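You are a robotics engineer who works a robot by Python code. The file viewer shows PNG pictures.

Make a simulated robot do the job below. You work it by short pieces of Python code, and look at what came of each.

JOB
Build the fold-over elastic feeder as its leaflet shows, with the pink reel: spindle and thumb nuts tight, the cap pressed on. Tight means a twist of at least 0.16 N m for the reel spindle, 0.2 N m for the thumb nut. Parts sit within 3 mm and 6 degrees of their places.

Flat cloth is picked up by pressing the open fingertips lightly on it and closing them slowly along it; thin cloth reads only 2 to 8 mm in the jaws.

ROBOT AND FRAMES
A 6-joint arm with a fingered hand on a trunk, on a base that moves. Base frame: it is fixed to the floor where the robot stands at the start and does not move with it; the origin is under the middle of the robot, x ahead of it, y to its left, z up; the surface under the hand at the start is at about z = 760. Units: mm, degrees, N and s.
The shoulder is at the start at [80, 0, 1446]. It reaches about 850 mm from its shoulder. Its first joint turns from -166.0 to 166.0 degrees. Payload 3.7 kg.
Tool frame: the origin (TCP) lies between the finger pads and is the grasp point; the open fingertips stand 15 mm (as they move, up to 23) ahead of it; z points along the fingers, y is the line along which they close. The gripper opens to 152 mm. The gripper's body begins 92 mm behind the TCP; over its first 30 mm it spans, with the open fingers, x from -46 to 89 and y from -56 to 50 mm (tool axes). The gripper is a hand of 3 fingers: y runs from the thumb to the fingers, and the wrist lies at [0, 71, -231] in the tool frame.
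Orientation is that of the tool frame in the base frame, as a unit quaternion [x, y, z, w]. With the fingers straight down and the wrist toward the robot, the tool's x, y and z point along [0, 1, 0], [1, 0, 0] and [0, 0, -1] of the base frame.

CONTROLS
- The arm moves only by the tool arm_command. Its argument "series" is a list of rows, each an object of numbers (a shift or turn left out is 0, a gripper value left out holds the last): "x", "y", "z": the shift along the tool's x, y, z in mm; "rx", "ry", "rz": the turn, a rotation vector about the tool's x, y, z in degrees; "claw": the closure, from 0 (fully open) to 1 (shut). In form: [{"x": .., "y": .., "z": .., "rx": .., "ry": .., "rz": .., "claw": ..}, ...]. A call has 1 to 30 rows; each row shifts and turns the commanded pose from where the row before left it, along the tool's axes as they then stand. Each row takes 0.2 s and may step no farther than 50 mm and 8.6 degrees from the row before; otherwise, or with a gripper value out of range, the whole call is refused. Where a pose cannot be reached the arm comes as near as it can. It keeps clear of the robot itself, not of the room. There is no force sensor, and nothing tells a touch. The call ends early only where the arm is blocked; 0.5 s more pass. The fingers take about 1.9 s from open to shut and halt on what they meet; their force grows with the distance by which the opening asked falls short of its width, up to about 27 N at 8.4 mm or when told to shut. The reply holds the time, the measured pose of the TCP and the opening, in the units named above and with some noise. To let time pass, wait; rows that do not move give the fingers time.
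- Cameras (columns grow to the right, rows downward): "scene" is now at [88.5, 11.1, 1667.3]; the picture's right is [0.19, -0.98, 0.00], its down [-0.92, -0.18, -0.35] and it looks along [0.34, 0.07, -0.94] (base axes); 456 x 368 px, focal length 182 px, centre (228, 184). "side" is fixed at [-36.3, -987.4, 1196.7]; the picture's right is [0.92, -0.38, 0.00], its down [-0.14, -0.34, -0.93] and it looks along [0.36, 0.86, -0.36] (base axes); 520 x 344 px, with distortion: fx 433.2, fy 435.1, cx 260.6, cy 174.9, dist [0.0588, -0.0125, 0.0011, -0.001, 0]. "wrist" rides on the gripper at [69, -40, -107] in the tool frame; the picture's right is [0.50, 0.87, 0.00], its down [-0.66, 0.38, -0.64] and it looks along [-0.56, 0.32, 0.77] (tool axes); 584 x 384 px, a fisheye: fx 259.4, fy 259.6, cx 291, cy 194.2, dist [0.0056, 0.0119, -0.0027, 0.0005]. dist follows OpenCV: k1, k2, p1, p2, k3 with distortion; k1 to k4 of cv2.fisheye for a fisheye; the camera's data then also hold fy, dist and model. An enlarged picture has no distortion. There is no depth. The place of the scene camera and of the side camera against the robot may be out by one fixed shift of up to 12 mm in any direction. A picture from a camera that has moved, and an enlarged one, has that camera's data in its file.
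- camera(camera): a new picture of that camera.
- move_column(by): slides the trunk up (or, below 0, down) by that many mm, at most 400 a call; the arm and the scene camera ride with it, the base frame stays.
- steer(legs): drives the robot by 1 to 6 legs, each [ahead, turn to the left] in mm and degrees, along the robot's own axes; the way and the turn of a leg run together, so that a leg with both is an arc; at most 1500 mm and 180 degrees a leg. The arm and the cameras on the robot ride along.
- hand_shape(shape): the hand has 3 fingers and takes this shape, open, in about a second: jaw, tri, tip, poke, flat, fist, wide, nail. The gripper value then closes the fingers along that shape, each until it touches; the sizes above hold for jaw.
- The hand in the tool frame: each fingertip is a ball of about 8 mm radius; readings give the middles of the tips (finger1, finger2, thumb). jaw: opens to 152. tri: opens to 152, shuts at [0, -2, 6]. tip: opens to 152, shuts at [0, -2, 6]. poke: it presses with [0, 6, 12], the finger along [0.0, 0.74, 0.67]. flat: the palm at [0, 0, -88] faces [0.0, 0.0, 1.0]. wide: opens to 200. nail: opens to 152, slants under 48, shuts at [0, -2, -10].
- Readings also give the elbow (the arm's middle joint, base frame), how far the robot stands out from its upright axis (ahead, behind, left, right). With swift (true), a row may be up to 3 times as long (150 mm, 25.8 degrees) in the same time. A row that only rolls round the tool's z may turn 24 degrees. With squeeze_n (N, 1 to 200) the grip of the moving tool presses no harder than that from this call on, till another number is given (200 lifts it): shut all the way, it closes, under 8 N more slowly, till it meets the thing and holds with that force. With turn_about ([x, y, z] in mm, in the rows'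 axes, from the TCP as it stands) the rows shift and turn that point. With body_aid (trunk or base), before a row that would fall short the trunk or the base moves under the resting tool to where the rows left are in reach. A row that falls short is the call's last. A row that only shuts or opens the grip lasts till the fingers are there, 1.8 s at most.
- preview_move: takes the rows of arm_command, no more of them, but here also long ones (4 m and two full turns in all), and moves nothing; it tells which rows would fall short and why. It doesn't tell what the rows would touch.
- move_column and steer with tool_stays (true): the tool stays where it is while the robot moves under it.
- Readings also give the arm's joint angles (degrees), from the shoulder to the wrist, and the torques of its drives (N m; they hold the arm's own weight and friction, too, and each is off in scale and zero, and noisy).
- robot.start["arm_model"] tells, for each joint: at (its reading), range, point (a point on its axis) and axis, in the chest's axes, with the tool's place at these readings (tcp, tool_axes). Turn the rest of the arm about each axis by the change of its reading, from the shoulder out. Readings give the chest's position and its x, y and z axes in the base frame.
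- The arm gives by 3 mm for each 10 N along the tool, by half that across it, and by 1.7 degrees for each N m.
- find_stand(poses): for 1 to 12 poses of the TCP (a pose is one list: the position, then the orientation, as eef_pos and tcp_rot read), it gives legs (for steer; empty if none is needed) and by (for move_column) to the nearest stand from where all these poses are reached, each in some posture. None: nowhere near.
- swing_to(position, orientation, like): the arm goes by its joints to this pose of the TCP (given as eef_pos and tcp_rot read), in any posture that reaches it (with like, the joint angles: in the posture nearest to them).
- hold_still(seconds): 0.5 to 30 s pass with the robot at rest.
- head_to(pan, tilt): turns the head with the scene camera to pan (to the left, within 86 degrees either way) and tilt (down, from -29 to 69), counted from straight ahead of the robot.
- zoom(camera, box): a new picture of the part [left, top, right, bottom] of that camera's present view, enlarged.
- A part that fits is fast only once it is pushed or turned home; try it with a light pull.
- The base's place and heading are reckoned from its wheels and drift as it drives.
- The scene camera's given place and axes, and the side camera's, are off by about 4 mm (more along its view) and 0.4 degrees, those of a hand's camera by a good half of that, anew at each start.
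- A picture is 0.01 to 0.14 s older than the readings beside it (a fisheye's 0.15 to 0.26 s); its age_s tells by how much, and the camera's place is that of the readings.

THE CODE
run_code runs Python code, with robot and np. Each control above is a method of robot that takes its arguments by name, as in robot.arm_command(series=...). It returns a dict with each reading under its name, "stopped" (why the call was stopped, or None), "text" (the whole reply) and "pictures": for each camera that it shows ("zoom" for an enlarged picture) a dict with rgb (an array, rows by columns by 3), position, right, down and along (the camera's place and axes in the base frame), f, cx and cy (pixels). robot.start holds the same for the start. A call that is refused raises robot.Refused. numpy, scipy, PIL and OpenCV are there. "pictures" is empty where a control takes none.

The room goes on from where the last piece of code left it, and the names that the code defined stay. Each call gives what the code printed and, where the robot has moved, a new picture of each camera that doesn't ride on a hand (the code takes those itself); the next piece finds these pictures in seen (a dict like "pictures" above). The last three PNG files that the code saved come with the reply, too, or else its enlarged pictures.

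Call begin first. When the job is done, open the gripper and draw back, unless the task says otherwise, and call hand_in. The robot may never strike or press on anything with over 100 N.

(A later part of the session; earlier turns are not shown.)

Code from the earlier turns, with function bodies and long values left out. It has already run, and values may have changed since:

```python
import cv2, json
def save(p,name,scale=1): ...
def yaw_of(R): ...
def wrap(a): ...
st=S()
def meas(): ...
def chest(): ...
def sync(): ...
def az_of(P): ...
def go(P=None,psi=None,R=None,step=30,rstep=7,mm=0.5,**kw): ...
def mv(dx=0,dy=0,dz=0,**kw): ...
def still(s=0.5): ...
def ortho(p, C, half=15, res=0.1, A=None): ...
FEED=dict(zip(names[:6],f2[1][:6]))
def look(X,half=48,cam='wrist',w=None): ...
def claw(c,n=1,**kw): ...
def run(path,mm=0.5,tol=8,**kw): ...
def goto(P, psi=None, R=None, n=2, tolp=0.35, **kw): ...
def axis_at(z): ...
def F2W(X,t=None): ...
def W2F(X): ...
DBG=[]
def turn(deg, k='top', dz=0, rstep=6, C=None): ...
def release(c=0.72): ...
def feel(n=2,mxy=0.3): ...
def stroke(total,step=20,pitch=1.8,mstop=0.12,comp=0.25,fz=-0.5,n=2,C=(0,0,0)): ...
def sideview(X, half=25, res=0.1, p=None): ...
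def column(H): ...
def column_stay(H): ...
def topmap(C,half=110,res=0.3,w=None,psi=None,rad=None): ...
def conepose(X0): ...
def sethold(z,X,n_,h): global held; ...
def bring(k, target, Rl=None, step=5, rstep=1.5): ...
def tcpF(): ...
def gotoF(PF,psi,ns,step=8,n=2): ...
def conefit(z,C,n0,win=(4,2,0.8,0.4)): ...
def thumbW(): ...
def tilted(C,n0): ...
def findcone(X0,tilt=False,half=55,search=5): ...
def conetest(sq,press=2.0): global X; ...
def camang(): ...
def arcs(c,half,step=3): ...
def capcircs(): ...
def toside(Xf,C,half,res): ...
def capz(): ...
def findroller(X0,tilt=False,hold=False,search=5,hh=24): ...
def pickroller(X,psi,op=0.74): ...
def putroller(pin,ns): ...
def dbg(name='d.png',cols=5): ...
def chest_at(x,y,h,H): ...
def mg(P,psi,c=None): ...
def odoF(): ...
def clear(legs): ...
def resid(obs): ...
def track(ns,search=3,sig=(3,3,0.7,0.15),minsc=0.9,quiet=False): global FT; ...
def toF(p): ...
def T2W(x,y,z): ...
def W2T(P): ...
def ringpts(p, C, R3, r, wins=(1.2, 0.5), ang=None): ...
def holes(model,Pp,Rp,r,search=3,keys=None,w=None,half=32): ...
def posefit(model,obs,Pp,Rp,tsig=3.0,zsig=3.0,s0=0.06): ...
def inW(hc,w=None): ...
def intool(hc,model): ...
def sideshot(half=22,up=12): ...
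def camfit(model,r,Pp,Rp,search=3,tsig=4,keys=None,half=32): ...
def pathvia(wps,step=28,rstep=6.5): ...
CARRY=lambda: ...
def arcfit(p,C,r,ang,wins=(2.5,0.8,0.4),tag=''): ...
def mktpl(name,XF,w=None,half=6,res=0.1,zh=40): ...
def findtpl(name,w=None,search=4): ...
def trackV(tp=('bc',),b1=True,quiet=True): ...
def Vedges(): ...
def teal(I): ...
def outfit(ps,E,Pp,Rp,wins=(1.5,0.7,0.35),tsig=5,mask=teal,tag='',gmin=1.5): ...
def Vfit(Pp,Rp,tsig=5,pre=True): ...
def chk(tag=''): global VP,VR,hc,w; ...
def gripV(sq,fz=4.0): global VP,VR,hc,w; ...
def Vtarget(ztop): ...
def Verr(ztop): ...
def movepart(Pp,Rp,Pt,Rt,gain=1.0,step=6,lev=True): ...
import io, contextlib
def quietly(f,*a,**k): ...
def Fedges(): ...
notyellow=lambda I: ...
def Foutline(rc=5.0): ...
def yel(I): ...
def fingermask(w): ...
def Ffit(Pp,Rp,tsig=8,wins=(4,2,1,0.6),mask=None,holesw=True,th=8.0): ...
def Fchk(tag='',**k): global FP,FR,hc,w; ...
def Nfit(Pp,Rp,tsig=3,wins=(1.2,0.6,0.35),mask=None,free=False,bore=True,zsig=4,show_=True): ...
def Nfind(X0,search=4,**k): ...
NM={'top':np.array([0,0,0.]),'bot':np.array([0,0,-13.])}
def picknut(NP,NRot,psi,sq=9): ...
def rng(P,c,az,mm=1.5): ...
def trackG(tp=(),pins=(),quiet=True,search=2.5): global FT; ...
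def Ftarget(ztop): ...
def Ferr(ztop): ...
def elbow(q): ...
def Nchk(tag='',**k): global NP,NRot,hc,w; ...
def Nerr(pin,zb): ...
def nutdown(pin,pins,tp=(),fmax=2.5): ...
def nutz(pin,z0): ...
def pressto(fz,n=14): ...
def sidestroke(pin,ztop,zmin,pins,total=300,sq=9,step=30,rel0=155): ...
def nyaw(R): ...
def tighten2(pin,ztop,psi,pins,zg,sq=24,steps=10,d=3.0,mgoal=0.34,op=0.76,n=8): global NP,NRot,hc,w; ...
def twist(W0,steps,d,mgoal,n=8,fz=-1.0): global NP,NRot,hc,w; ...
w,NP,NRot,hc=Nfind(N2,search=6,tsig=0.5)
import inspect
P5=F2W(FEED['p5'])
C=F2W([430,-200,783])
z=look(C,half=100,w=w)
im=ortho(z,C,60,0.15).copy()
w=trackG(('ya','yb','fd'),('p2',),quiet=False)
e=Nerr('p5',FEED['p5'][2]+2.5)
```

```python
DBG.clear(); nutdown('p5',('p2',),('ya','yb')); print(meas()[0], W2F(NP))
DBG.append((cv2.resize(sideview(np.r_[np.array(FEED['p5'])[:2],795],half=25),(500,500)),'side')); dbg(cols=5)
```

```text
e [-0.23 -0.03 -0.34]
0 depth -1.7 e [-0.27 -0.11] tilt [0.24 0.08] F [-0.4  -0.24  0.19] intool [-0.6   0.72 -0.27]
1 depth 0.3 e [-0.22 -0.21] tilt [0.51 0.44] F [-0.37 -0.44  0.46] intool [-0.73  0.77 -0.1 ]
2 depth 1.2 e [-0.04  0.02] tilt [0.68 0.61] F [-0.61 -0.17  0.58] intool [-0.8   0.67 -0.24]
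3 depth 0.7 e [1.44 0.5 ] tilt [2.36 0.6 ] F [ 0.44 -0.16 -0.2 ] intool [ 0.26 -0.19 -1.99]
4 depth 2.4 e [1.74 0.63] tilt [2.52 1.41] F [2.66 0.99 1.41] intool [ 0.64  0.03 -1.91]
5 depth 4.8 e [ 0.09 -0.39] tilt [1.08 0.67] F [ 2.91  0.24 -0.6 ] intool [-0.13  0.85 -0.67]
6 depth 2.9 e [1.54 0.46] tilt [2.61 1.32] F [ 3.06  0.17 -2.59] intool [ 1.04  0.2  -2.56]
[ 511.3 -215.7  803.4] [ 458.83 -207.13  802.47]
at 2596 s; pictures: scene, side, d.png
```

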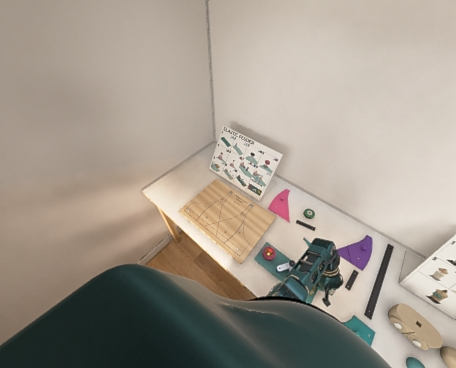

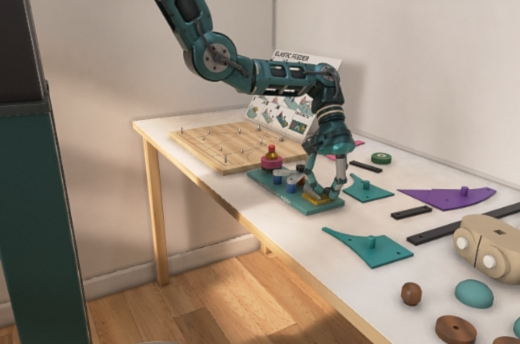

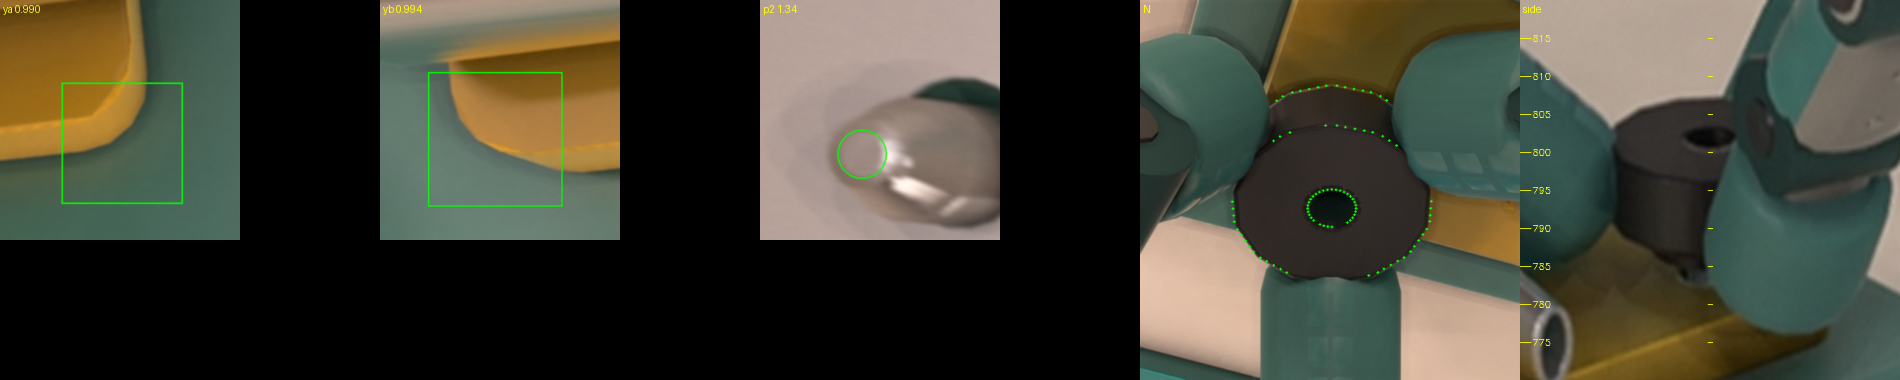

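```python
mv(-1.0,0,0); print(feel(3))
done,Wf=stroke(45,step=15,pitch=1.0,mstop=0.2,fz=-2.0,n=2)
print(done, yaw_of(meas()[1]), meas()[0])
DBG.clear(); Nchk(tsig=1); DBG.append((cv2.resize(sideview(np.r_[np.array(FEED['p5'])[:2],795],half=25),(500,500)),'side')); dbg(cols=5)
```

```text
[ 2.94  0.25 -3.41  0.08 -0.02 -0.02]
start F [ 3.58  0.27 -3.85] M [ 0.01  0.14 -0.07]
 15 rel   80 z 802.0 F [-0.77 -1.73 -2.24] M [-0.09 -0.08 -0.  ] open 24.3
 30 rel   65 z 802.0 F [ 1.19 -0.5  -3.9 ] M [-0.    0.42 -0.13] open 24.3
 45 rel   50 z 802.1 F [-2.12 -0.42 -1.71] M [ 0.06 -0.4   0.03] open 24.0
45 39.84124631089087 [ 510.  -215.7  802.1]
>>  top F [ 460.94 -205.94  802.26] yaw 161.9 tilt [ 2.74 -1.  ] intool [ 0.67  0.16 -3.02] 24.0
at 2606 s; pictures: scene, side, d.png
```

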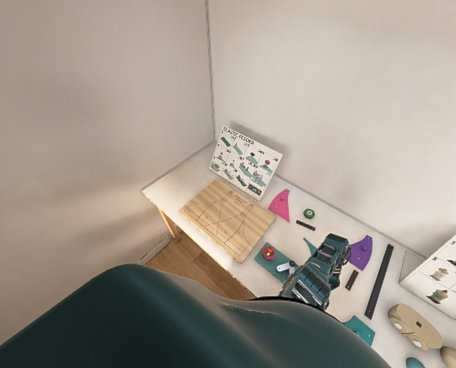

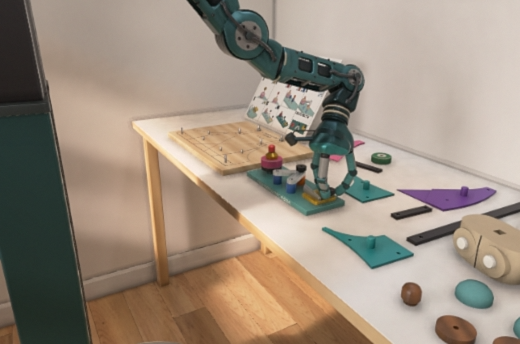

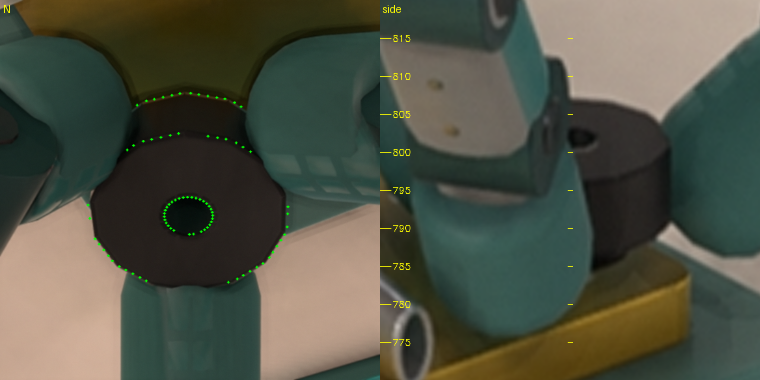

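```python
mv(dz=0.8); print(release(0.79)); sync(); mv(dz=40,step=5); still(); DBG.clear()
print(nutz('p5',801.5))
DBG.append((cv2.resize(sideview(np.r_[np.array(FEED['p5'])[:2],795],half=25),(500,500)),'side'))
w=trackG(('ya','yb','fc'),('p2','p4'),quiet=False)
w,NP,NRot,hc=Nfind(F2W(np.r_[np.array(FEED['p5'])[:2],801.5]),search=3,tsig=0.5,wins=(2,1,0.5,0.35)); print(W2F(NP))
dbg(cols=5)
```

```text
33.0
Traceback (most recent call last):
  File "code7", line 56, in mv
    def mv(dx=0,dy=0,dz=0,**kw): return go(st.P+[dx,dy,dz],**kw)
                                        ~~^^^^^^^^^^^^^^^^^^^^^^
  File "code7", line 55, in go
    return run(plan(P,R,st.P,st.R,step,rstep,dy),mm,**kw)
  File "code22", line 5, in run
    check(path,mm)
    ~~~~~^^^^^^^^^
  File "code7", line 37, in check
    if q is None or margin(q)<mm: raise RuntimeError(f'unreachable {P} yaw {yaw_of(R):.0f} q {q}')
                                  ^^^^^^^^^^^^^^^^^^^^^^^^^^^^^^^^^^^^^^^^^^^^^^^^^^^^^^^^^^^^^^^^
RuntimeError: unreachable [ 510.1 -215.8  842.1] yaw 40 q [   4.51   28.69    0.     57.24  -28.88 -114.88  -48.3 ]
at 2608 s; pictures: scene, side
```

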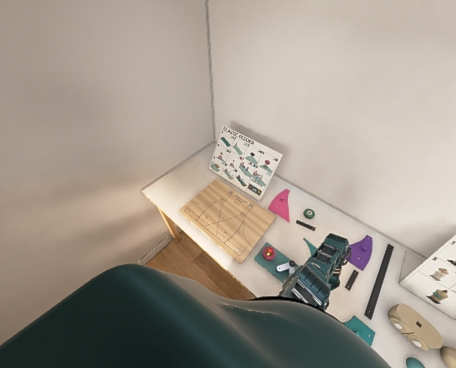

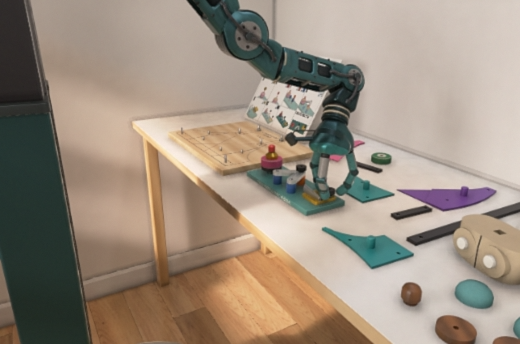

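```python
mv(dz=24,step=5); turn(60,C=[0,0,0],dz=14,rstep=8); still(); DBG.clear()
print(nutz('p5',801.5))
DBG.append((cv2.resize(sideview(np.r_[np.array(FEED['p5'])[:2],795],half=25),(500,500)),'side'))
w=trackG(('ya','yb','fc'),('p2','p4'),quiet=False)
w,NP,NRot,hc=Nfind(F2W(np.r_[np.array(FEED['p5'])[:2],801.5]),search=3,tsig=0.5,wins=(2,1,0.5,0.35)); print(W2F(NP))
dbg(cols=4)
```

```text
801.52
dropped p2
FT [51.64 -8.67  0.14 -0.27] ['ya', 'yb', 'fc'] res [0.36 0.17 0.27]
N pose [ 510.81 -215.4   800.26] yaw -95.1 tilt [-0.44 -0.14] inl 98 127 
[ 459.66 -206.6   800.12]
at 2612 s; pictures: scene, side, d.png
```

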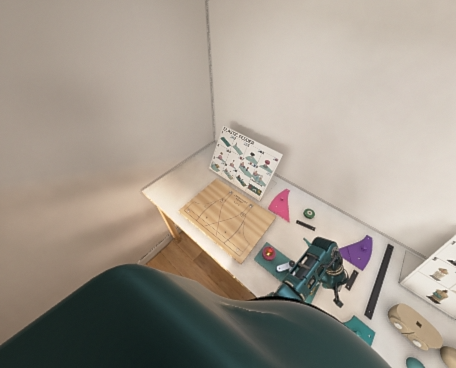

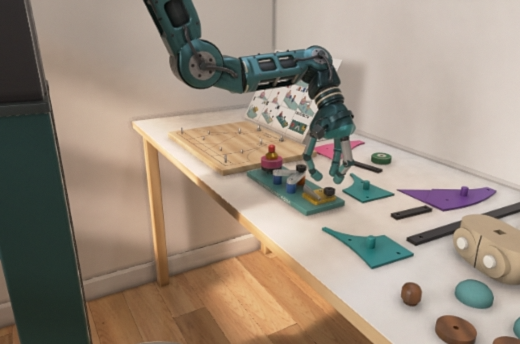

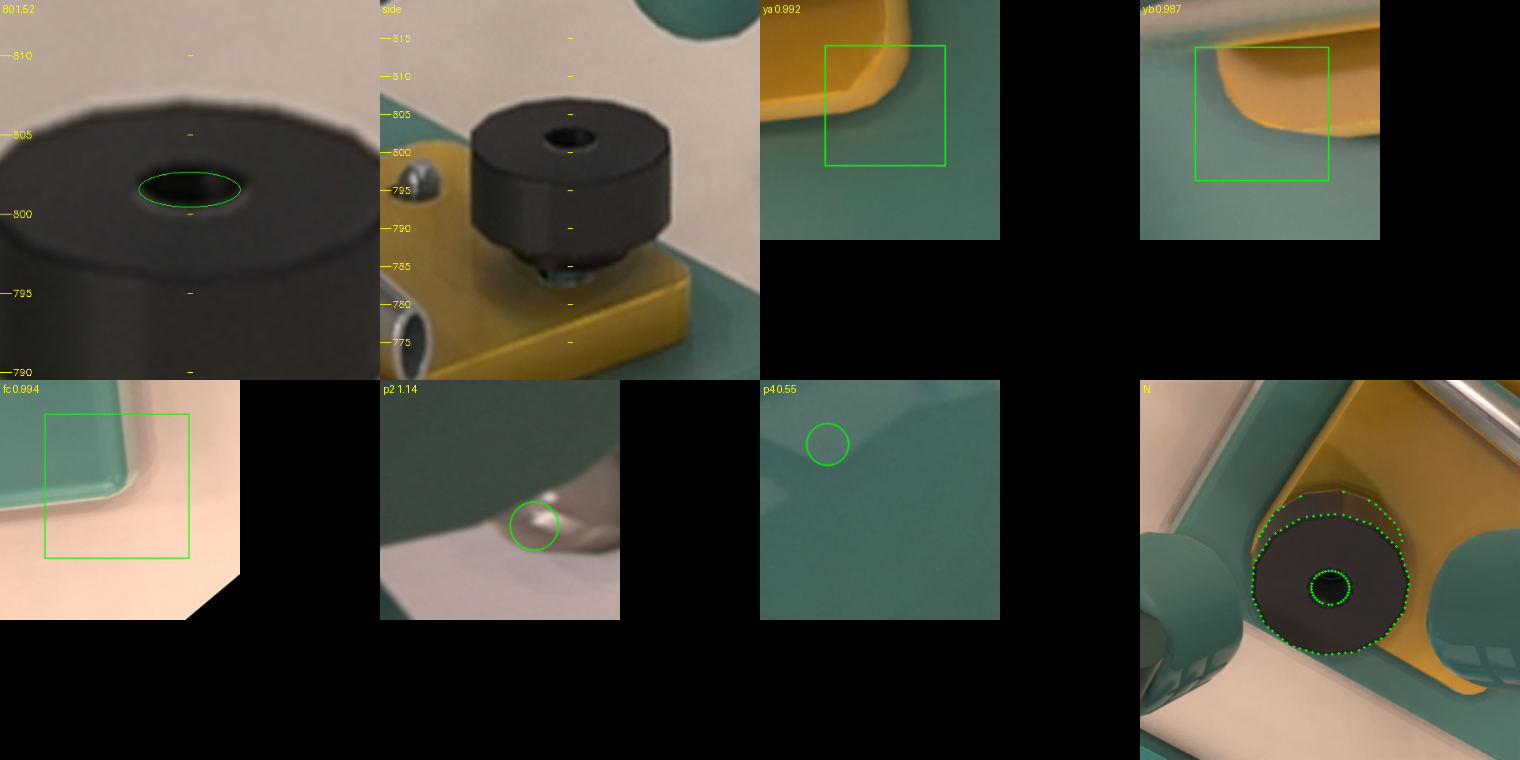

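```python
P5=F2W(FEED['p5']); az5=az_of(P5); print(az5, chest()[0])
for z in (802,806,810,814,818,822):
    print(z,[mg([P5[0],P5[1],z],az5+r) for r in range(-160,161,20)])
```

```text
-9.825930533935903 [  33.3 -149.1 1408.4]
802 [23, 48, 41, 30, 20, 13, 9, 9, 11, 9, 9, 13, 20, 30, 41, 48, 23]
806 [22, 48, 40, 29, 19, 12, 8, 7, 8, 7, 8, 12, 19, 29, 40, 48, 23]
810 [22, 47, 40, 28, 18, 11, 7, 5, 5, 5, 7, 11, 18, 28, 40, 47, 22]
814 [22, 47, 39, 27, 18, 10, 5, 4, 3, 4, 5, 10, 18, 27, 39, 47, 22]
818 [21, 46, 38, 27, 17, 9, 4, 2, 2, 2, 4, 9, 17, 27, 38, 46, 21]
822 [21, 46, 37, 26, 16, 8, 3, 1, 0, 1, 3, 8, 16, 26, 37, 46, 21]
at 2612 s; pictures: none, as the robot has not moved
```

```python
column_stay(1414.5); print(chest()[0])
for z in (802,806,810,814,818,822):
    print(z,[mg([P5[0],P5[1],z],az5+r) for r in range(-160,161,20)])
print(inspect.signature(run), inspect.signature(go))
```

```text
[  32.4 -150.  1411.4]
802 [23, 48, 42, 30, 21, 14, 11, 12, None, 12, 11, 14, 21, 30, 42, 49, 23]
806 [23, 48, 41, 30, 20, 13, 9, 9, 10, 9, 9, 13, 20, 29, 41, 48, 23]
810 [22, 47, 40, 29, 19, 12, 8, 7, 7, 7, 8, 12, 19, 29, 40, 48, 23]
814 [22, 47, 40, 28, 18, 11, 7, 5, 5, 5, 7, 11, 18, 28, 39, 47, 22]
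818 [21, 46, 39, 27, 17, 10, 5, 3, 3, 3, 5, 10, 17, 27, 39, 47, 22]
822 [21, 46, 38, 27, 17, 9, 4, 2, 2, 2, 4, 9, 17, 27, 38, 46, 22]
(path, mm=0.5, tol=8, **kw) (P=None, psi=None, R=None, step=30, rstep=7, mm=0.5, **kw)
at 2614 s; pictures: scene, side
```

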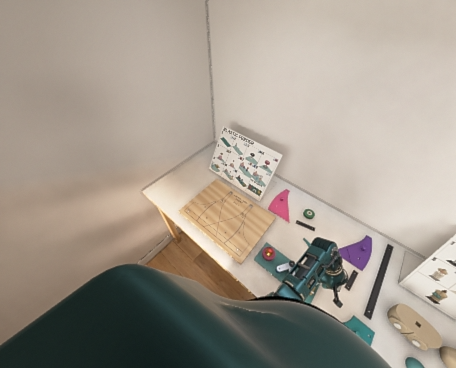

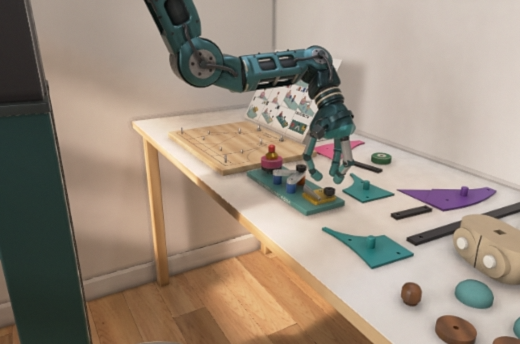

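```python
def tipc():
    t=np.array(st.last['fingertips'])[:,:2]; A=2*(t[1:]-t[0]); b=(t[1:]**2).sum(1)-(t[0]**2).sum(); c=np.linalg.solve(A,b); return c,np.linalg.norm(t[0]-c)
turn(150-wrap(yaw_of(st.R)-az5),C=[0,0,0],rstep=8); r=claw(0.97,2,squeeze_n=3); print(r['fingertips'],tipc())
DBG.clear(); w=trackG(('ya','yb','fc','bc'),('p4',),quiet=False); P5=F2W(FEED['p5'])
goto([P5[0],P5[1],826],psi=az5+150,step=6)
w=trackG(('ya','yb','fc','bc'),('p4',),quiet=False); print(F2W(FEED['p5'])-axis_at(801)); save(w['rgb'],'w.png'); dbg(cols=5)
```

```text
[[7.9, 4.4, 4.8], [-8.6, 4.6, 5.3], [0.3, -9.2, 4.6]] (array([-0.4 ,  0.12]), np.float64(9.34295301807786))
FT [ 57.82 -11.     1.73  -2.08] ['ya', 'fc'] res [0.15 0.15]
dropped p4
FT [ 58.76 -11.2    3.05  -2.54] ['ya', 'fc'] res [0.08 0.09]
[-1.15 -0.73 -5.55]
at 2619 s; pictures: scene, side, w.png, d.png
```

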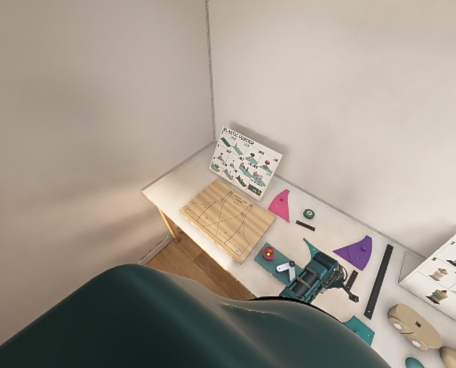

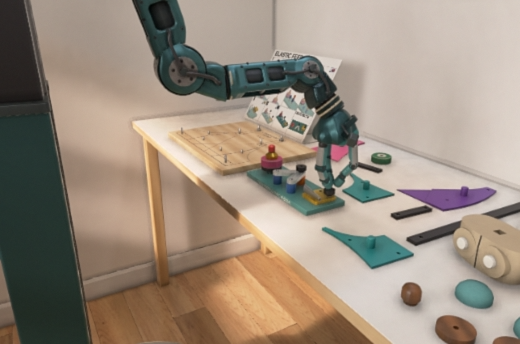

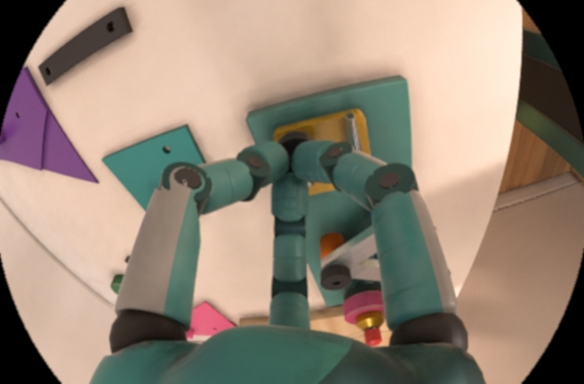

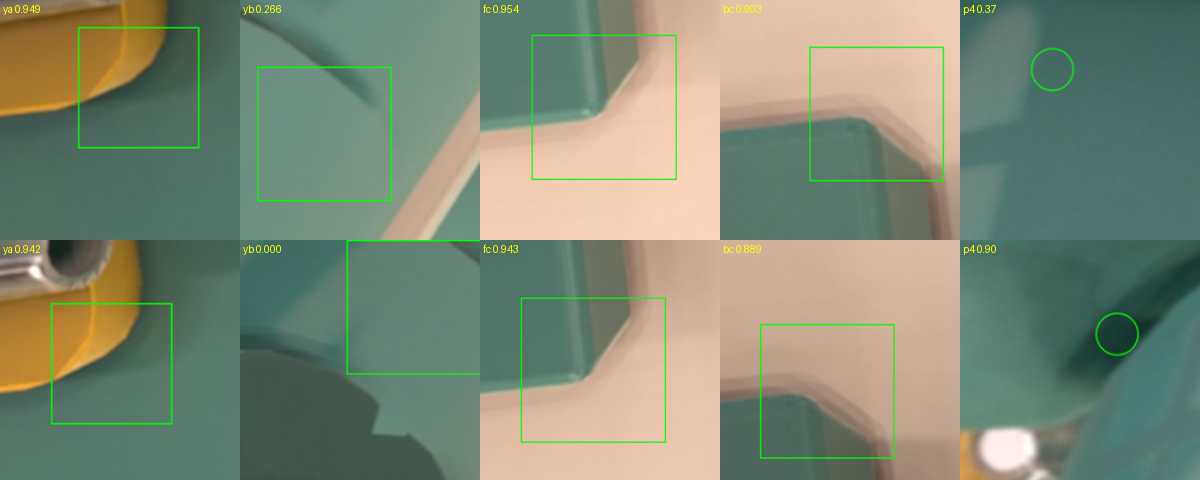

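```python
FT=np.array([51.64,-8.67,0.14,-0.27]); P5=F2W(FEED['p5']); claw(0.76,2)
goto([P5[0],P5[1],822],psi=az5+150,step=6); DBG.clear()
w,NP,NRot,hc=Nfind(F2W(np.r_[np.array(FEED['p5'])[:2],801.0]),search=3,tsig=0.5,wins=(2,1,0.5,0.35)); print(NP, NP-axis_at(NP[2]), st.P, meas()[0]); dbg(cols=4)
```

```text
N pose [ 509.84 -216.06  800.51] yaw -95.4 tilt [-0.04  0.98] inl 88 132 
[ 509.84 -216.06  800.51] [1.38 1.66 0.  ] [ 510.92 -215.76  822.  ] [ 508.6 -217.8  822.7]
at 2623 s; pictures: scene, side, d.png
```

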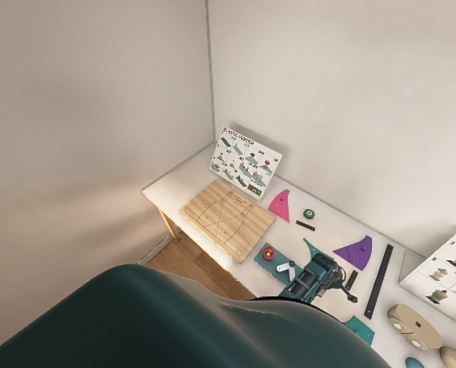

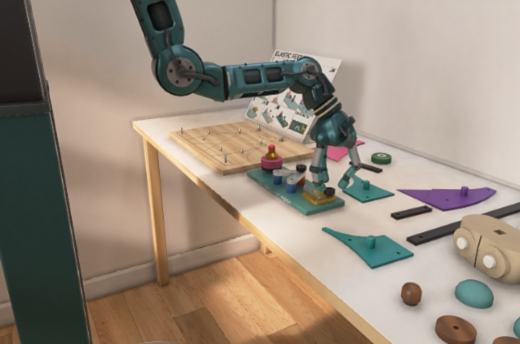

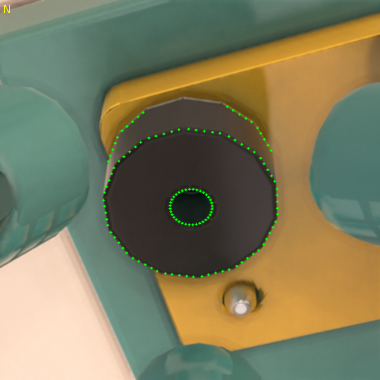

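```python
def centre(ztop,n=3):
    global w,NP,NRot,hc
    for i in range(n):
        w,NP,NRot,hc=quietly(Nfit,NP,NRot,tsig=0.5,wins=(2,1,0.5,0.35)) if False else Nfit(NP,NRot,tsig=0.5,wins=(2,1,0.5,0.35),show_=False)
        e=NP-axis_at(NP[2]); print('e',e[:2],'nut',NP,'yaw %.1f'%nyaw(NRot))
        if np.linalg.norm(e[:2])<0.6: break
        mv(e[0]*0.8,e[1]*0.8,0); still()
centre(801)
claw(0.97,2,squeeze_n=3); mv(dz=-3); pressto(-15)
done,Wf=stroke(300,step=30,pitch=1.0,mstop=0.25,fz=-15,n=1,comp=0.2); print(done)
```

```text
e [1.34 1.39] nut [ 509.8  -216.33  800.95] yaw -95.4
e [-0.07 -0.79] nut [ 510.91 -215.52  801.66] yaw -95.2
e [ 1.47 -1.76] nut [ 511.25 -217.79  802.12] yaw -95.0
press [  4.14  -0.97 -14.91] 817.1 [[8.7, 4.9, 6.5], [-8.8, 5.7, 5.9], [0.4, -11.0, 5.9]]
start F [  2.52  -0.95 -13.08] M [ 0.17 -0.26  0.09]
 30 rel  120 z 816.8 F [  5.64  -0.62 -18.21] M [ 0.03  0.41 -0.17] open 4.6
 60 rel   90 z 816.3 F [  4.71  -0.12 -16.32] M [-0.04  0.59 -0.26] open 5.4
twist
60
at 2640 s; pictures: scene, side, 5899_zoom.png, 5903_zoom.png, 5907_zoom.png
```

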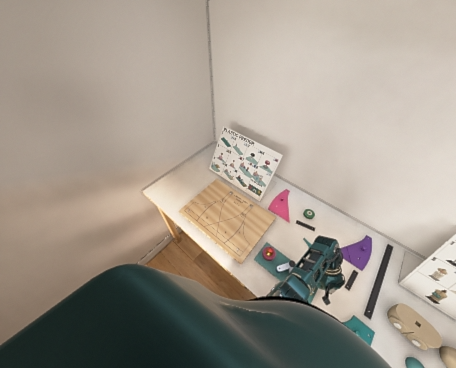

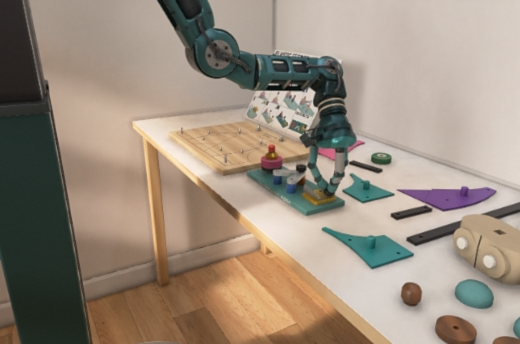

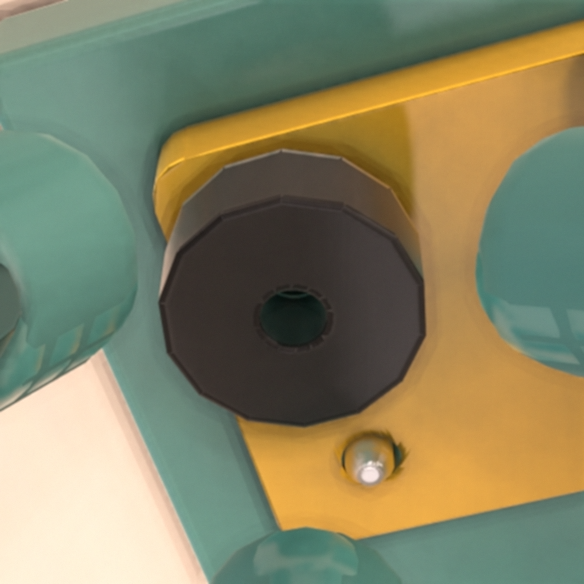

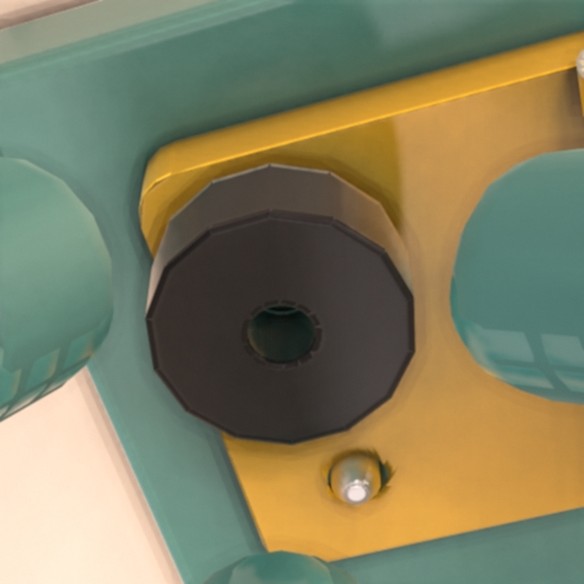

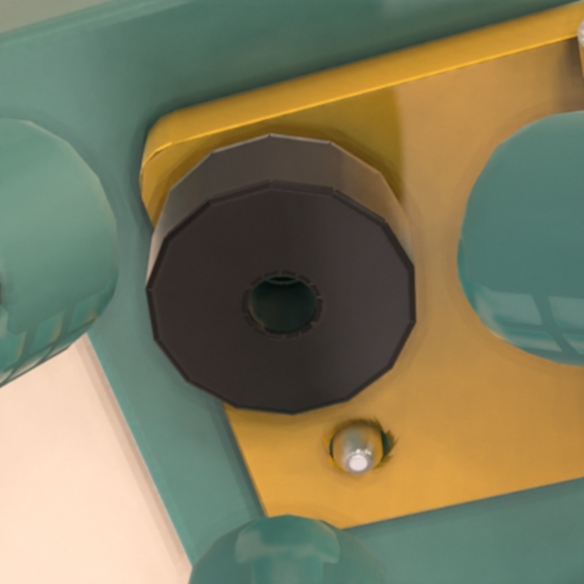

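```python
print(feel(6,mxy=0.3)); DBG.clear()
DBG.append((cv2.resize(sideview(np.r_[np.array(FEED['p5'])[:2],800],half=25),(500,500)),'side'))
z=look(F2W(np.r_[np.array(FEED['p5'])[:2],801]),half=30); DBG.append((cv2.resize(z['rgb'],(500,500)),'w')); dbg(cols=4); print(st.P, meas()[0])
```

```text
[  2.13  -0.11 -15.53   0.01  -0.06  -0.04]
[ 511.47 -216.38  811.11] [ 509.5 -218.2  816.1]
at 2643 s; pictures: scene, side, d.png
```

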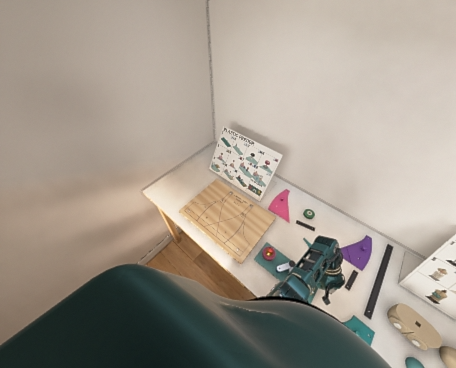

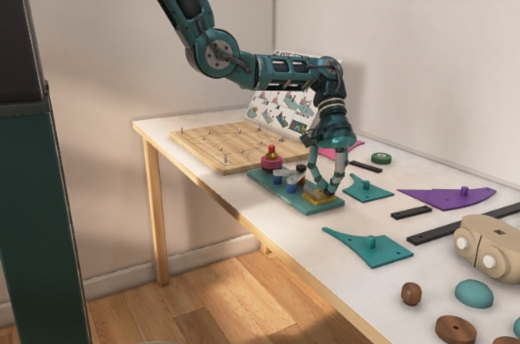

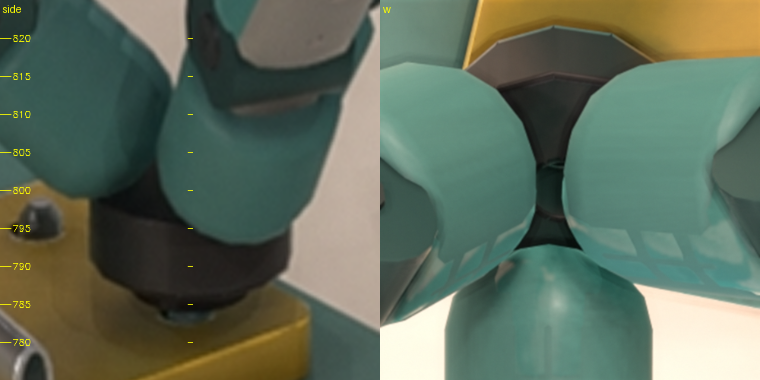

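```python
done,Wf=stroke(240,step=30,pitch=1.0,mstop=0.6,fz=-15,n=1,comp=0.2); print(done)
def back5(zc):
    mv(dz=zc-st.P[2],step=3,tol=12); still(); sync()
    P5=F2W(FEED['p5']); go([P5[0],P5[1],zc],step=5)
    turn(150-wrap(yaw_of(st.R)-az5),C=[0,0,0],rstep=8); still()
back5(821.5); mv(dz=18,step=9); still(); DBG.clear(); print(nutz('p5',800.7)); dbg(cols=4)
```

```text
start F [  2.41  -0.56 -13.42] M [ 0.05  0.54 -0.19]
 30 rel   60 z 814.6 F [  1.38   2.68 -13.23] M [ 0.24  0.15 -0.15] open 6.1
 60 rel   30 z 814.6 F [  0.42   1.39 -14.12] M [ 0.03 -0.28 -0.05] open 6.2
 90 rel    1 z 815.4 F [  4.84  -1.41 -16.49] M [-0.02 -0.01 -0.02] open 6.6
120 rel  -30 z 814.4 F [  2.75  -0.53 -14.23] M [-0.04 -0.1   0.02] open 6.6
150 rel  -59 z 813.6 F [  0.2   -3.16 -12.1 ] M [-0.25 -0.48 -0.04] open 6.3
180 rel  -90 z 814.4 F [ -0.63  -4.34 -13.81] M [-0.48 -0.26 -0.06] open 6.4
210 rel -120 z 814.7 F [ -1.73  -3.85 -12.97] M [-0.45  0.04 -0.14] open 6.3
240 rel -150 z 814.8 F [ -3.01  -1.82 -11.95] M [-0.61 -0.13 -0.28] open 6.4
240
800.62
at 2671 s; pictures: scene, side, d.png
```

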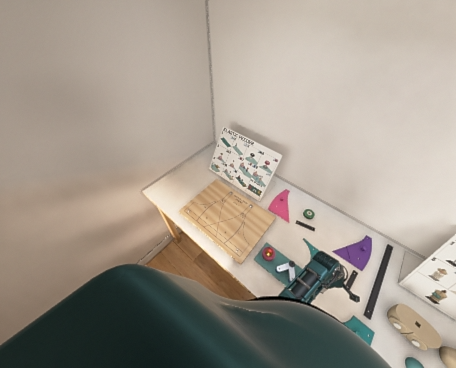

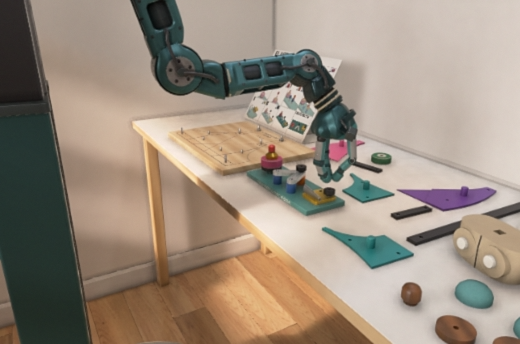

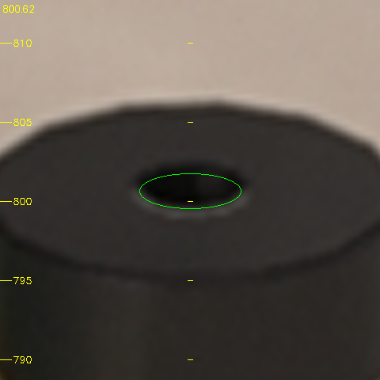

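```python
def topstroke5(ztop,total=300):
    global w,NP,NRot,hc
    claw(0.76,2); P5=F2W(FEED['p5']); goto([P5[0],P5[1],ztop+21],psi=az5+150,step=6)
    w,NP,NRot,hc=Nfind(F2W(np.r_[np.array(FEED['p5'])[:2],ztop-0.3]),search=3,tsig=0.5,wins=(2,1,0.5,0.35))
    e=NP-axis_at(NP[2]); print('e',e[:2]); mv(e[0]*0.6,e[1]*0.6,0); claw(0.97,2,squeeze_n=3); mv(dz=-3); pressto(-15)
    buf=io.StringIO()
    with contextlib.redirect_stdout(buf): done,Wf=stroke(total,step=30,pitch=1.0,mstop=0.6,fz=-15,n=1,comp=0.2)
    L=buf.getvalue().split('\n'); print(done); print('\n'.join(L[1:-1:3]))
    back5(ztop+20.5); mv(dz=18,step=9); still(); z=nutz('p5',ztop-0.8); print('top',z); return z
DBG.clear(); zt=800.62
zt=topstroke5(zt); zt=topstroke5(zt); dbg(cols=4)
```

```text
N pose [ 511.48 -215.92  799.71] yaw -104.7 tilt [-0.31  0.92] inl 79 136 
e [0.47 0.22]
press [  2.47   0.84 -15.08] 813.9 [[9.5, 4.3, 5.7], [-9.4, 5.0, 6.3], [0.7, -11.5, 6.9]]
300
 30 rel  120 z 815.8 F [  0.37   0.76 -13.86] M [ 0.28 -0.21  0.09] open 3.8
120 rel   30 z 816.5 F [  3.16   1.01 -17.77] M [ 0.22  0.37 -0.15] open 4.0
210 rel  -60 z 816.0 F [ -0.48   1.42 -12.89] M [ 0.02 -0.6  -0.14] open 4.5
300 rel -150 z 814.9 F [  0.92  -1.11 -13.32] M [-0.08 -0.04 -0.04] open 4.2
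top 799.84
N pose [ 511.34 -216.12  799.06] yaw -102.9 tilt [0.14 0.65] inl 85 130 
e [ 0.26 -0.76]
press [  2.06   0.03 -15.86] 815.4 [[8.6, 4.6, 5.6], [-7.5, 4.9, 6.4], [0.4, -10.8, 5.6]]
300
 30 rel  120 z 816.1 F [  1.04   1.74 -15.77] M [ 0.36 -0.03  0.03] open 4.4
120 rel   30 z 815.2 F [ -0.47  -1.78 -13.05] M [-0.03 -0.52  0.01] open 3.9
210 rel  -60 z 815.5 F [  2.04  -4.36 -14.98] M [0.26 0.44 0.17] open 4.6
300 rel -150 z 814.8 F [ -0.7    0.62 -14.67] M [-0.11 -0.25 -0.1 ] open 5.6
top 799.02
at 2765 s; pictures: scene, side, d.png
```

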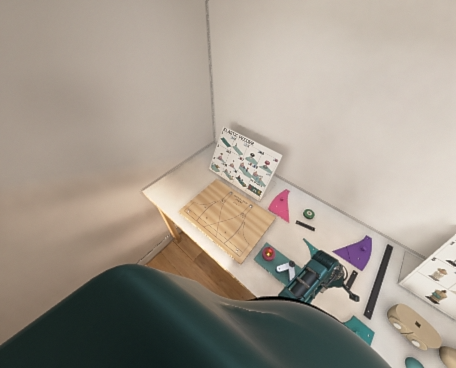

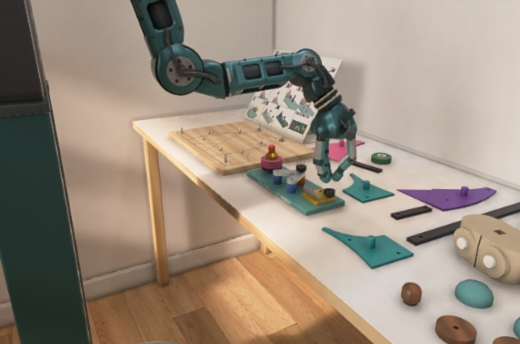

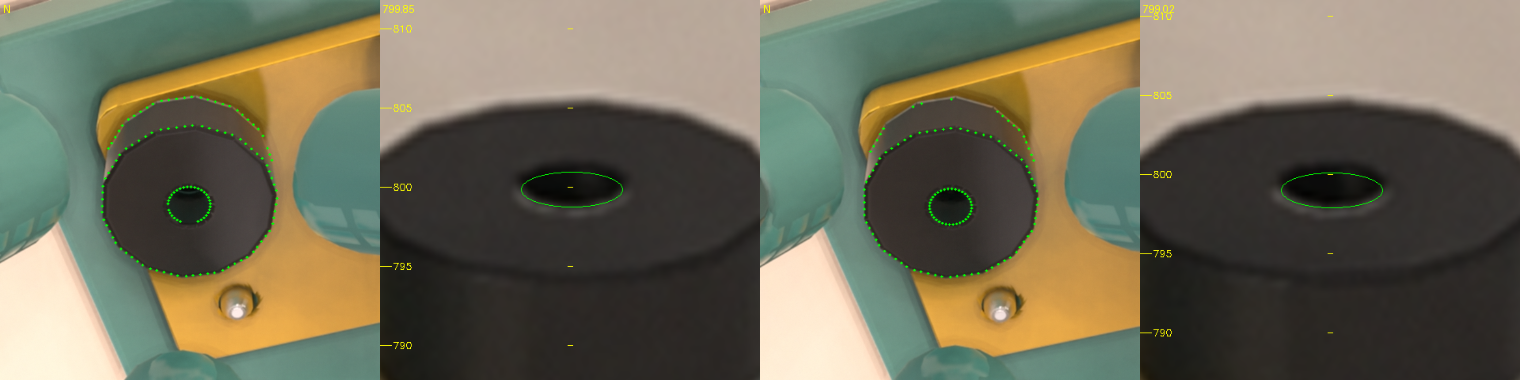

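```python
DBG.clear(); zt=topstroke5(zt); zt=topstroke5(zt); DBG.append((cv2.resize(sideview(np.r_[np.array(FEED['p5'])[:2],792],half=25),(500,500)),'side')); dbg(cols=5)
```

```text
N pose [ 509.72 -216.35  799.43] yaw -101.8 tilt [-0.66  0.89] inl 81 136 
e [-1.68 -2.11]
press [  4.6   -2.24 -13.76] 815.8 [[8.7, 5.3, 6.1], [-9.6, 5.1, 6.3], [-0.7, -11.0, 6.4]]
300
 30 rel  121 z 815.1 F [  3.55  -1.09 -13.28] M [ 0.1   0.16 -0.06] open 4.2
120 rel   31 z 813.4 F [  5.13  -0.26 -17.85] M [ 0.06  0.37 -0.13] open 4.6
210 rel  -60 z 814.8 F [  2.15  -1.26 -16.38] M [0.08 0.36 0.18] open 5.3
300 rel -150 z 814.0 F [ -0.83   1.69 -11.93] M [-0.41 -0.24 -0.26] open 4.6
top 798.3
N pose [ 510.54 -216.1   798.33] yaw -100.2 tilt [-0.03  0.49] inl 85 128 
e [-0.06 -0.6 ]
press [  2.63   0.49 -14.32] 814.5 [[9.4, 4.9, 6.2], [-8.8, 5.0, 6.5], [0.3, -9.4, 5.5]]
300
 30 rel  120 z 814.1 F [  1.09   1.94 -14.09] M [0.23 0.05 0.02] open 5.5
120 rel   30 z 813.2 F [  2.44   0.78 -16.71] M [ 0.14 -0.12 -0.09] open 5.7
210 rel  -60 z 814.0 F [ -1.77  -0.18 -14.33] M [-0.26 -0.39 -0.09] open 4.2
300 rel -149 z 813.7 F [ -1.23   1.79 -13.03] M [-0.22 -0.31 -0.14] open 4.2
top 797.68
at 2856 s; pictures: scene, side, d.png
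```

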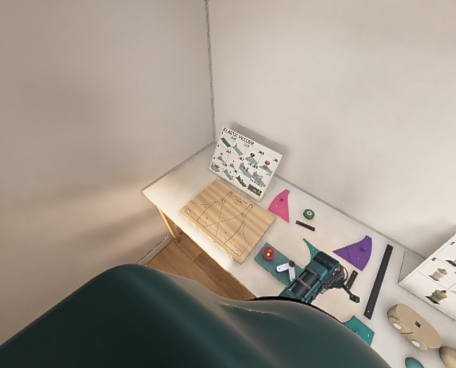

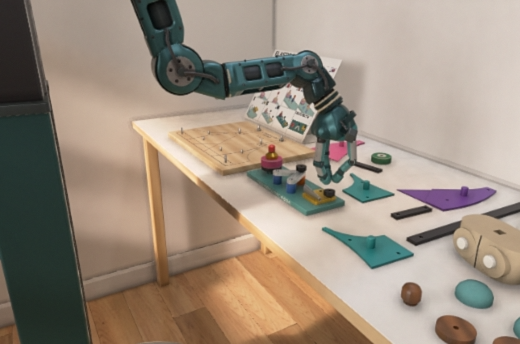

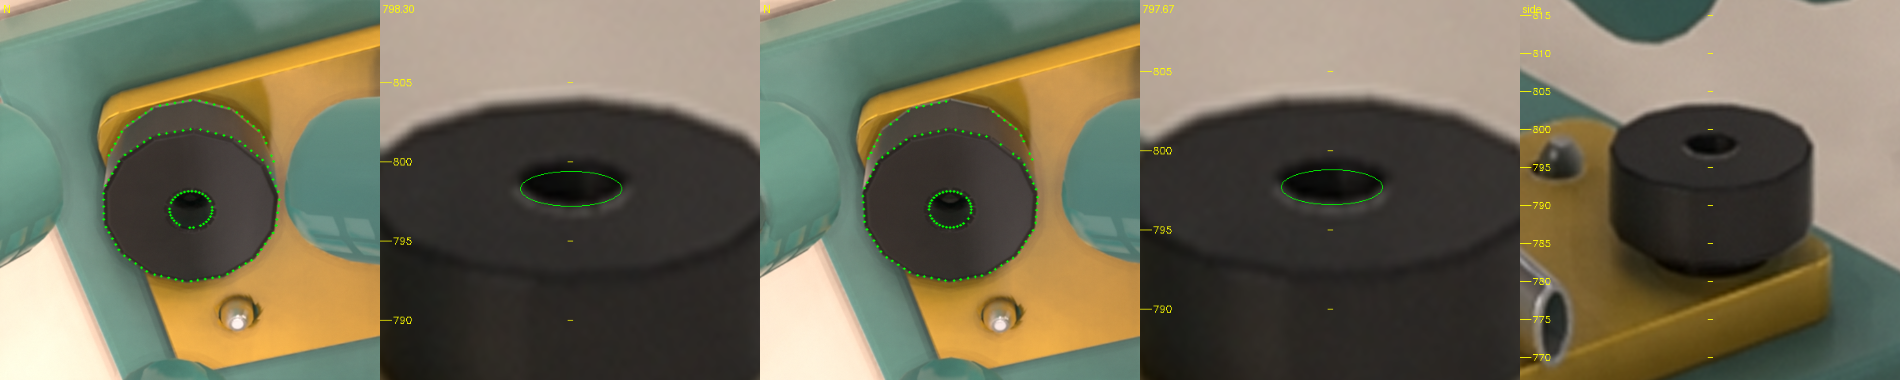

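```python
DBG.clear(); claw(0.78,2); P5=F2W(FEED['p5']); go([P5[0],P5[1],824],step=8); turn(72-yaw_of(st.R),C=[0,0,0],rstep=8); goto([P5[0],P5[1],820],psi=72,step=6)
w=trackG(('ya','yb'),('p2',),quiet=False)
w,NP,NRot,hc=Nfind(F2W(np.r_[np.array(FEED['p5'])[:2],797.3]),search=3,tsig=0.5,wins=(2,1,0.5,0.35)); e=NP-axis_at(NP[2]); print('e',e, W2F(NP))
mv(e[0]*0.7,e[1]*0.7,-14,step=5); still(); W0=feel(3)
w,NP,NRot,hc=Nfit(NP,NRot,tsig=0.5,wins=(2,1,0.5,0.35)); e=NP-axis_at(NP[2]); print('e',e,intool(hc,NM)['top'],meas()[0])
mv(e[0]*0.6,e[1]*0.6,-3,step=3); print(feel(3)-W0); mv(dz=-2.5); print(feel(3)-W0)
w,NP,NRot,hc=Nfit(NP,NRot,tsig=0.5,wins=(2,1,0.5,0.35)); e=NP-axis_at(NP[2]); print('e',e,intool(hc,NM)['top'],meas()[0])
DBG.append((cv2.resize(sideview(np.r_[np.array(FEED['p5'])[:2],795],half=28),(500,500)),'side')); dbg(cols=4); save(w['rgb'],'w.png')
```

```text
FT [53.42 -7.11 -1.94 -0.62] ['ya', 'yb', 'p2'] res [0.23 0.38 0.16]
N pose [ 512.12 -214.76  796.08] yaw -108.5 tilt [-0.43  0.38] inl 90 128 
e [2.05 1.03 0.  ] [ 459.85 -207.34  798.02]
N pose [ 513.89 -215.53  797.03] yaw -108.3 tilt [-0.04  0.13] inl 99 127 
e [2.4  0.15 0.  ] [-0.53 -0.44  7.13] [ 511.5 -215.6  806.6]
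[-0.99  0.06  0.86  0.04 -0.25  0.06]
[-0.67  0.22  0.46 -0.03 -0.16  0.04]
N pose [ 511.21 -216.2   796.81] yaw -108.5 tilt [ 0.07 -0.1 ] inl 96 127 
e [-2.59 -0.56  0.  ] [ 1.31 -1.79  1.98] [ 513.8 -215.6  801.8]
at 2869 s; pictures: scene, side, d.png, w.png
```

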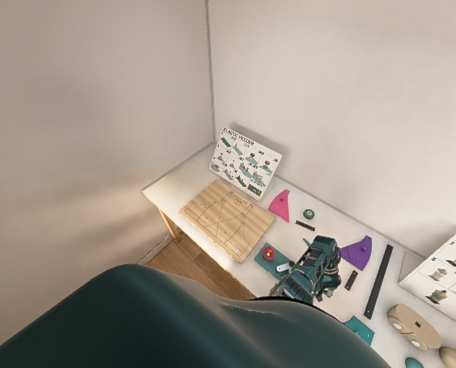

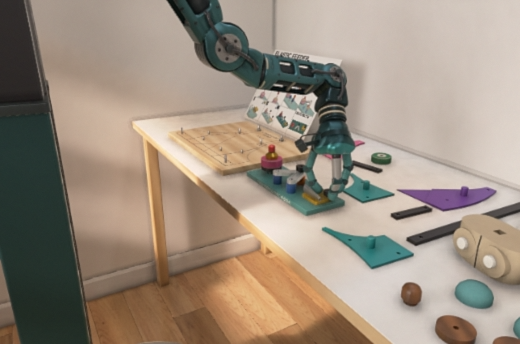

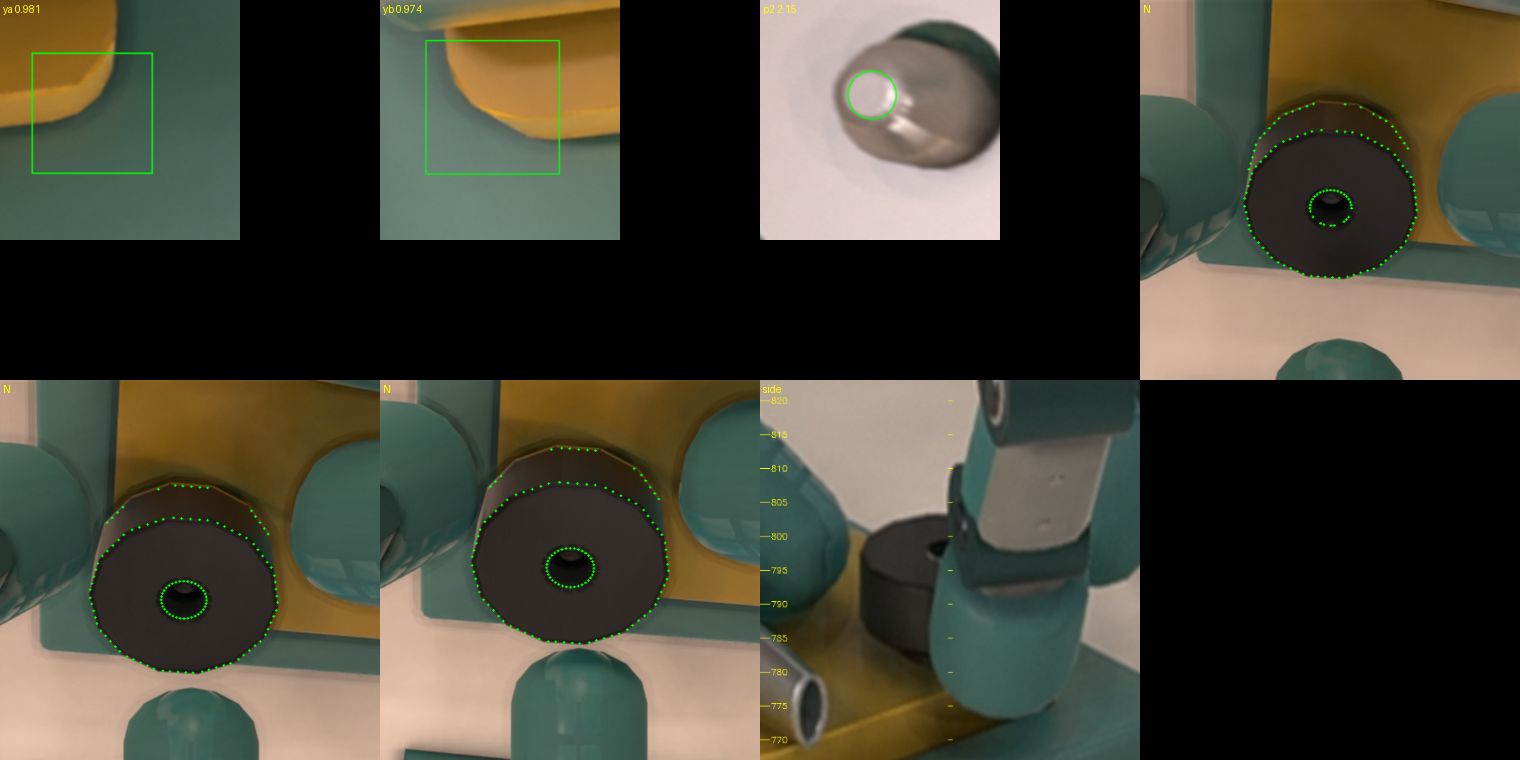

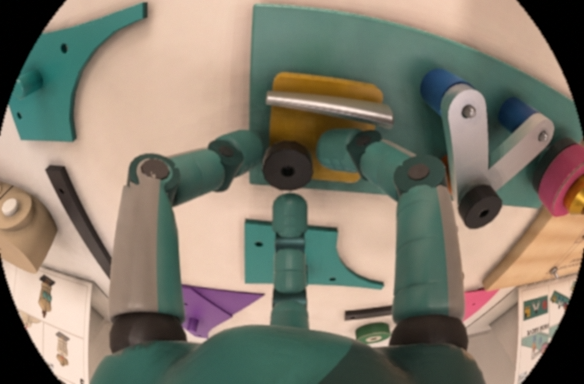

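```python
t=intool(hc,NM)['top']; d=st.R@np.r_[(t[:2]-[-0.5,0.7])*0.7,0]; mv(d[0],d[1],-1.5); still()
DBG.clear(); w,NP,NRot,hc=Nfit(NP,NRot,tsig=0.5,wins=(3,2,1,0.5,0.35)); print(intool(hc,NM)['top'],meas()[0])
W0=feel(8,mxy=0.5); print('free',W0)
claw(1,1,squeeze_n=5); claw(1,2,squeeze_n=12); r=claw(1,2,squeeze_n=24); Wf=feel(8,mxy=0.5)-W0; print('grip',r['opening'],r['fingertips'],Wf)
Wf=twist(W0,7,3.0,0.34); dbg(cols=4)
```

```text
N pose [ 511.64 -215.09  797.18] yaw -108.5 tilt [0.54 0.09] inl 94 131 
[ 0.4   0.91 -0.13] [ 511.1 -217.   799.1]
free [-0.45  0.21 -1.5   0.01 -0.09  0.01]
grip 24.8 [[16.3, 8.6, 5.1], [-16.3, 8.5, 5.3], [-0.1, -17.8, 4.9]] [-0.12 -1.69  3.16 -0.06  0.02  0.01]
cmd 69.0 hand 68.9 nut -109.4 F [ 0.68 -0.75  1.76] M [-0.   -0.01 -0.06] top in tool 0.18 open 24.1
cmd 66.0 hand 66.0 nut -111.2 F [ 1.05 -0.26  1.14] M [-0.03  0.15 -0.12] top in tool -0.32 open 24.5
cmd 63.0 hand 62.8 nut -114.2 F [ 0.66 -0.47  1.36] M [-0.01  0.09 -0.1 ] top in tool -0.29 open 24.5
cmd 60.0 hand 60.0 nut -116.6 F [ 1.25 -0.58  0.95] M [-0.03  0.2  -0.14] top in tool -0.57 open 24.8
cmd 57.0 hand 57.0 nut -118.7 F [ 0.91 -0.41  1.02] M [-0.02  0.16 -0.13] top in tool -0.44 open 24.7
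cmd 54.0 hand 53.9 nut -120.5 F [ 2.06 -0.6  -1.48] M [-0.08  0.23 -0.19] top in tool -0.81 open 25.0
cmd 51.0 hand 50.7 nut -123.9 F [ 0.15  0.92 -1.75] M [-0.02  0.17 -0.18] top in tool -0.79 open 25.0
at 2916 s; pictures: scene, side, d.png
```

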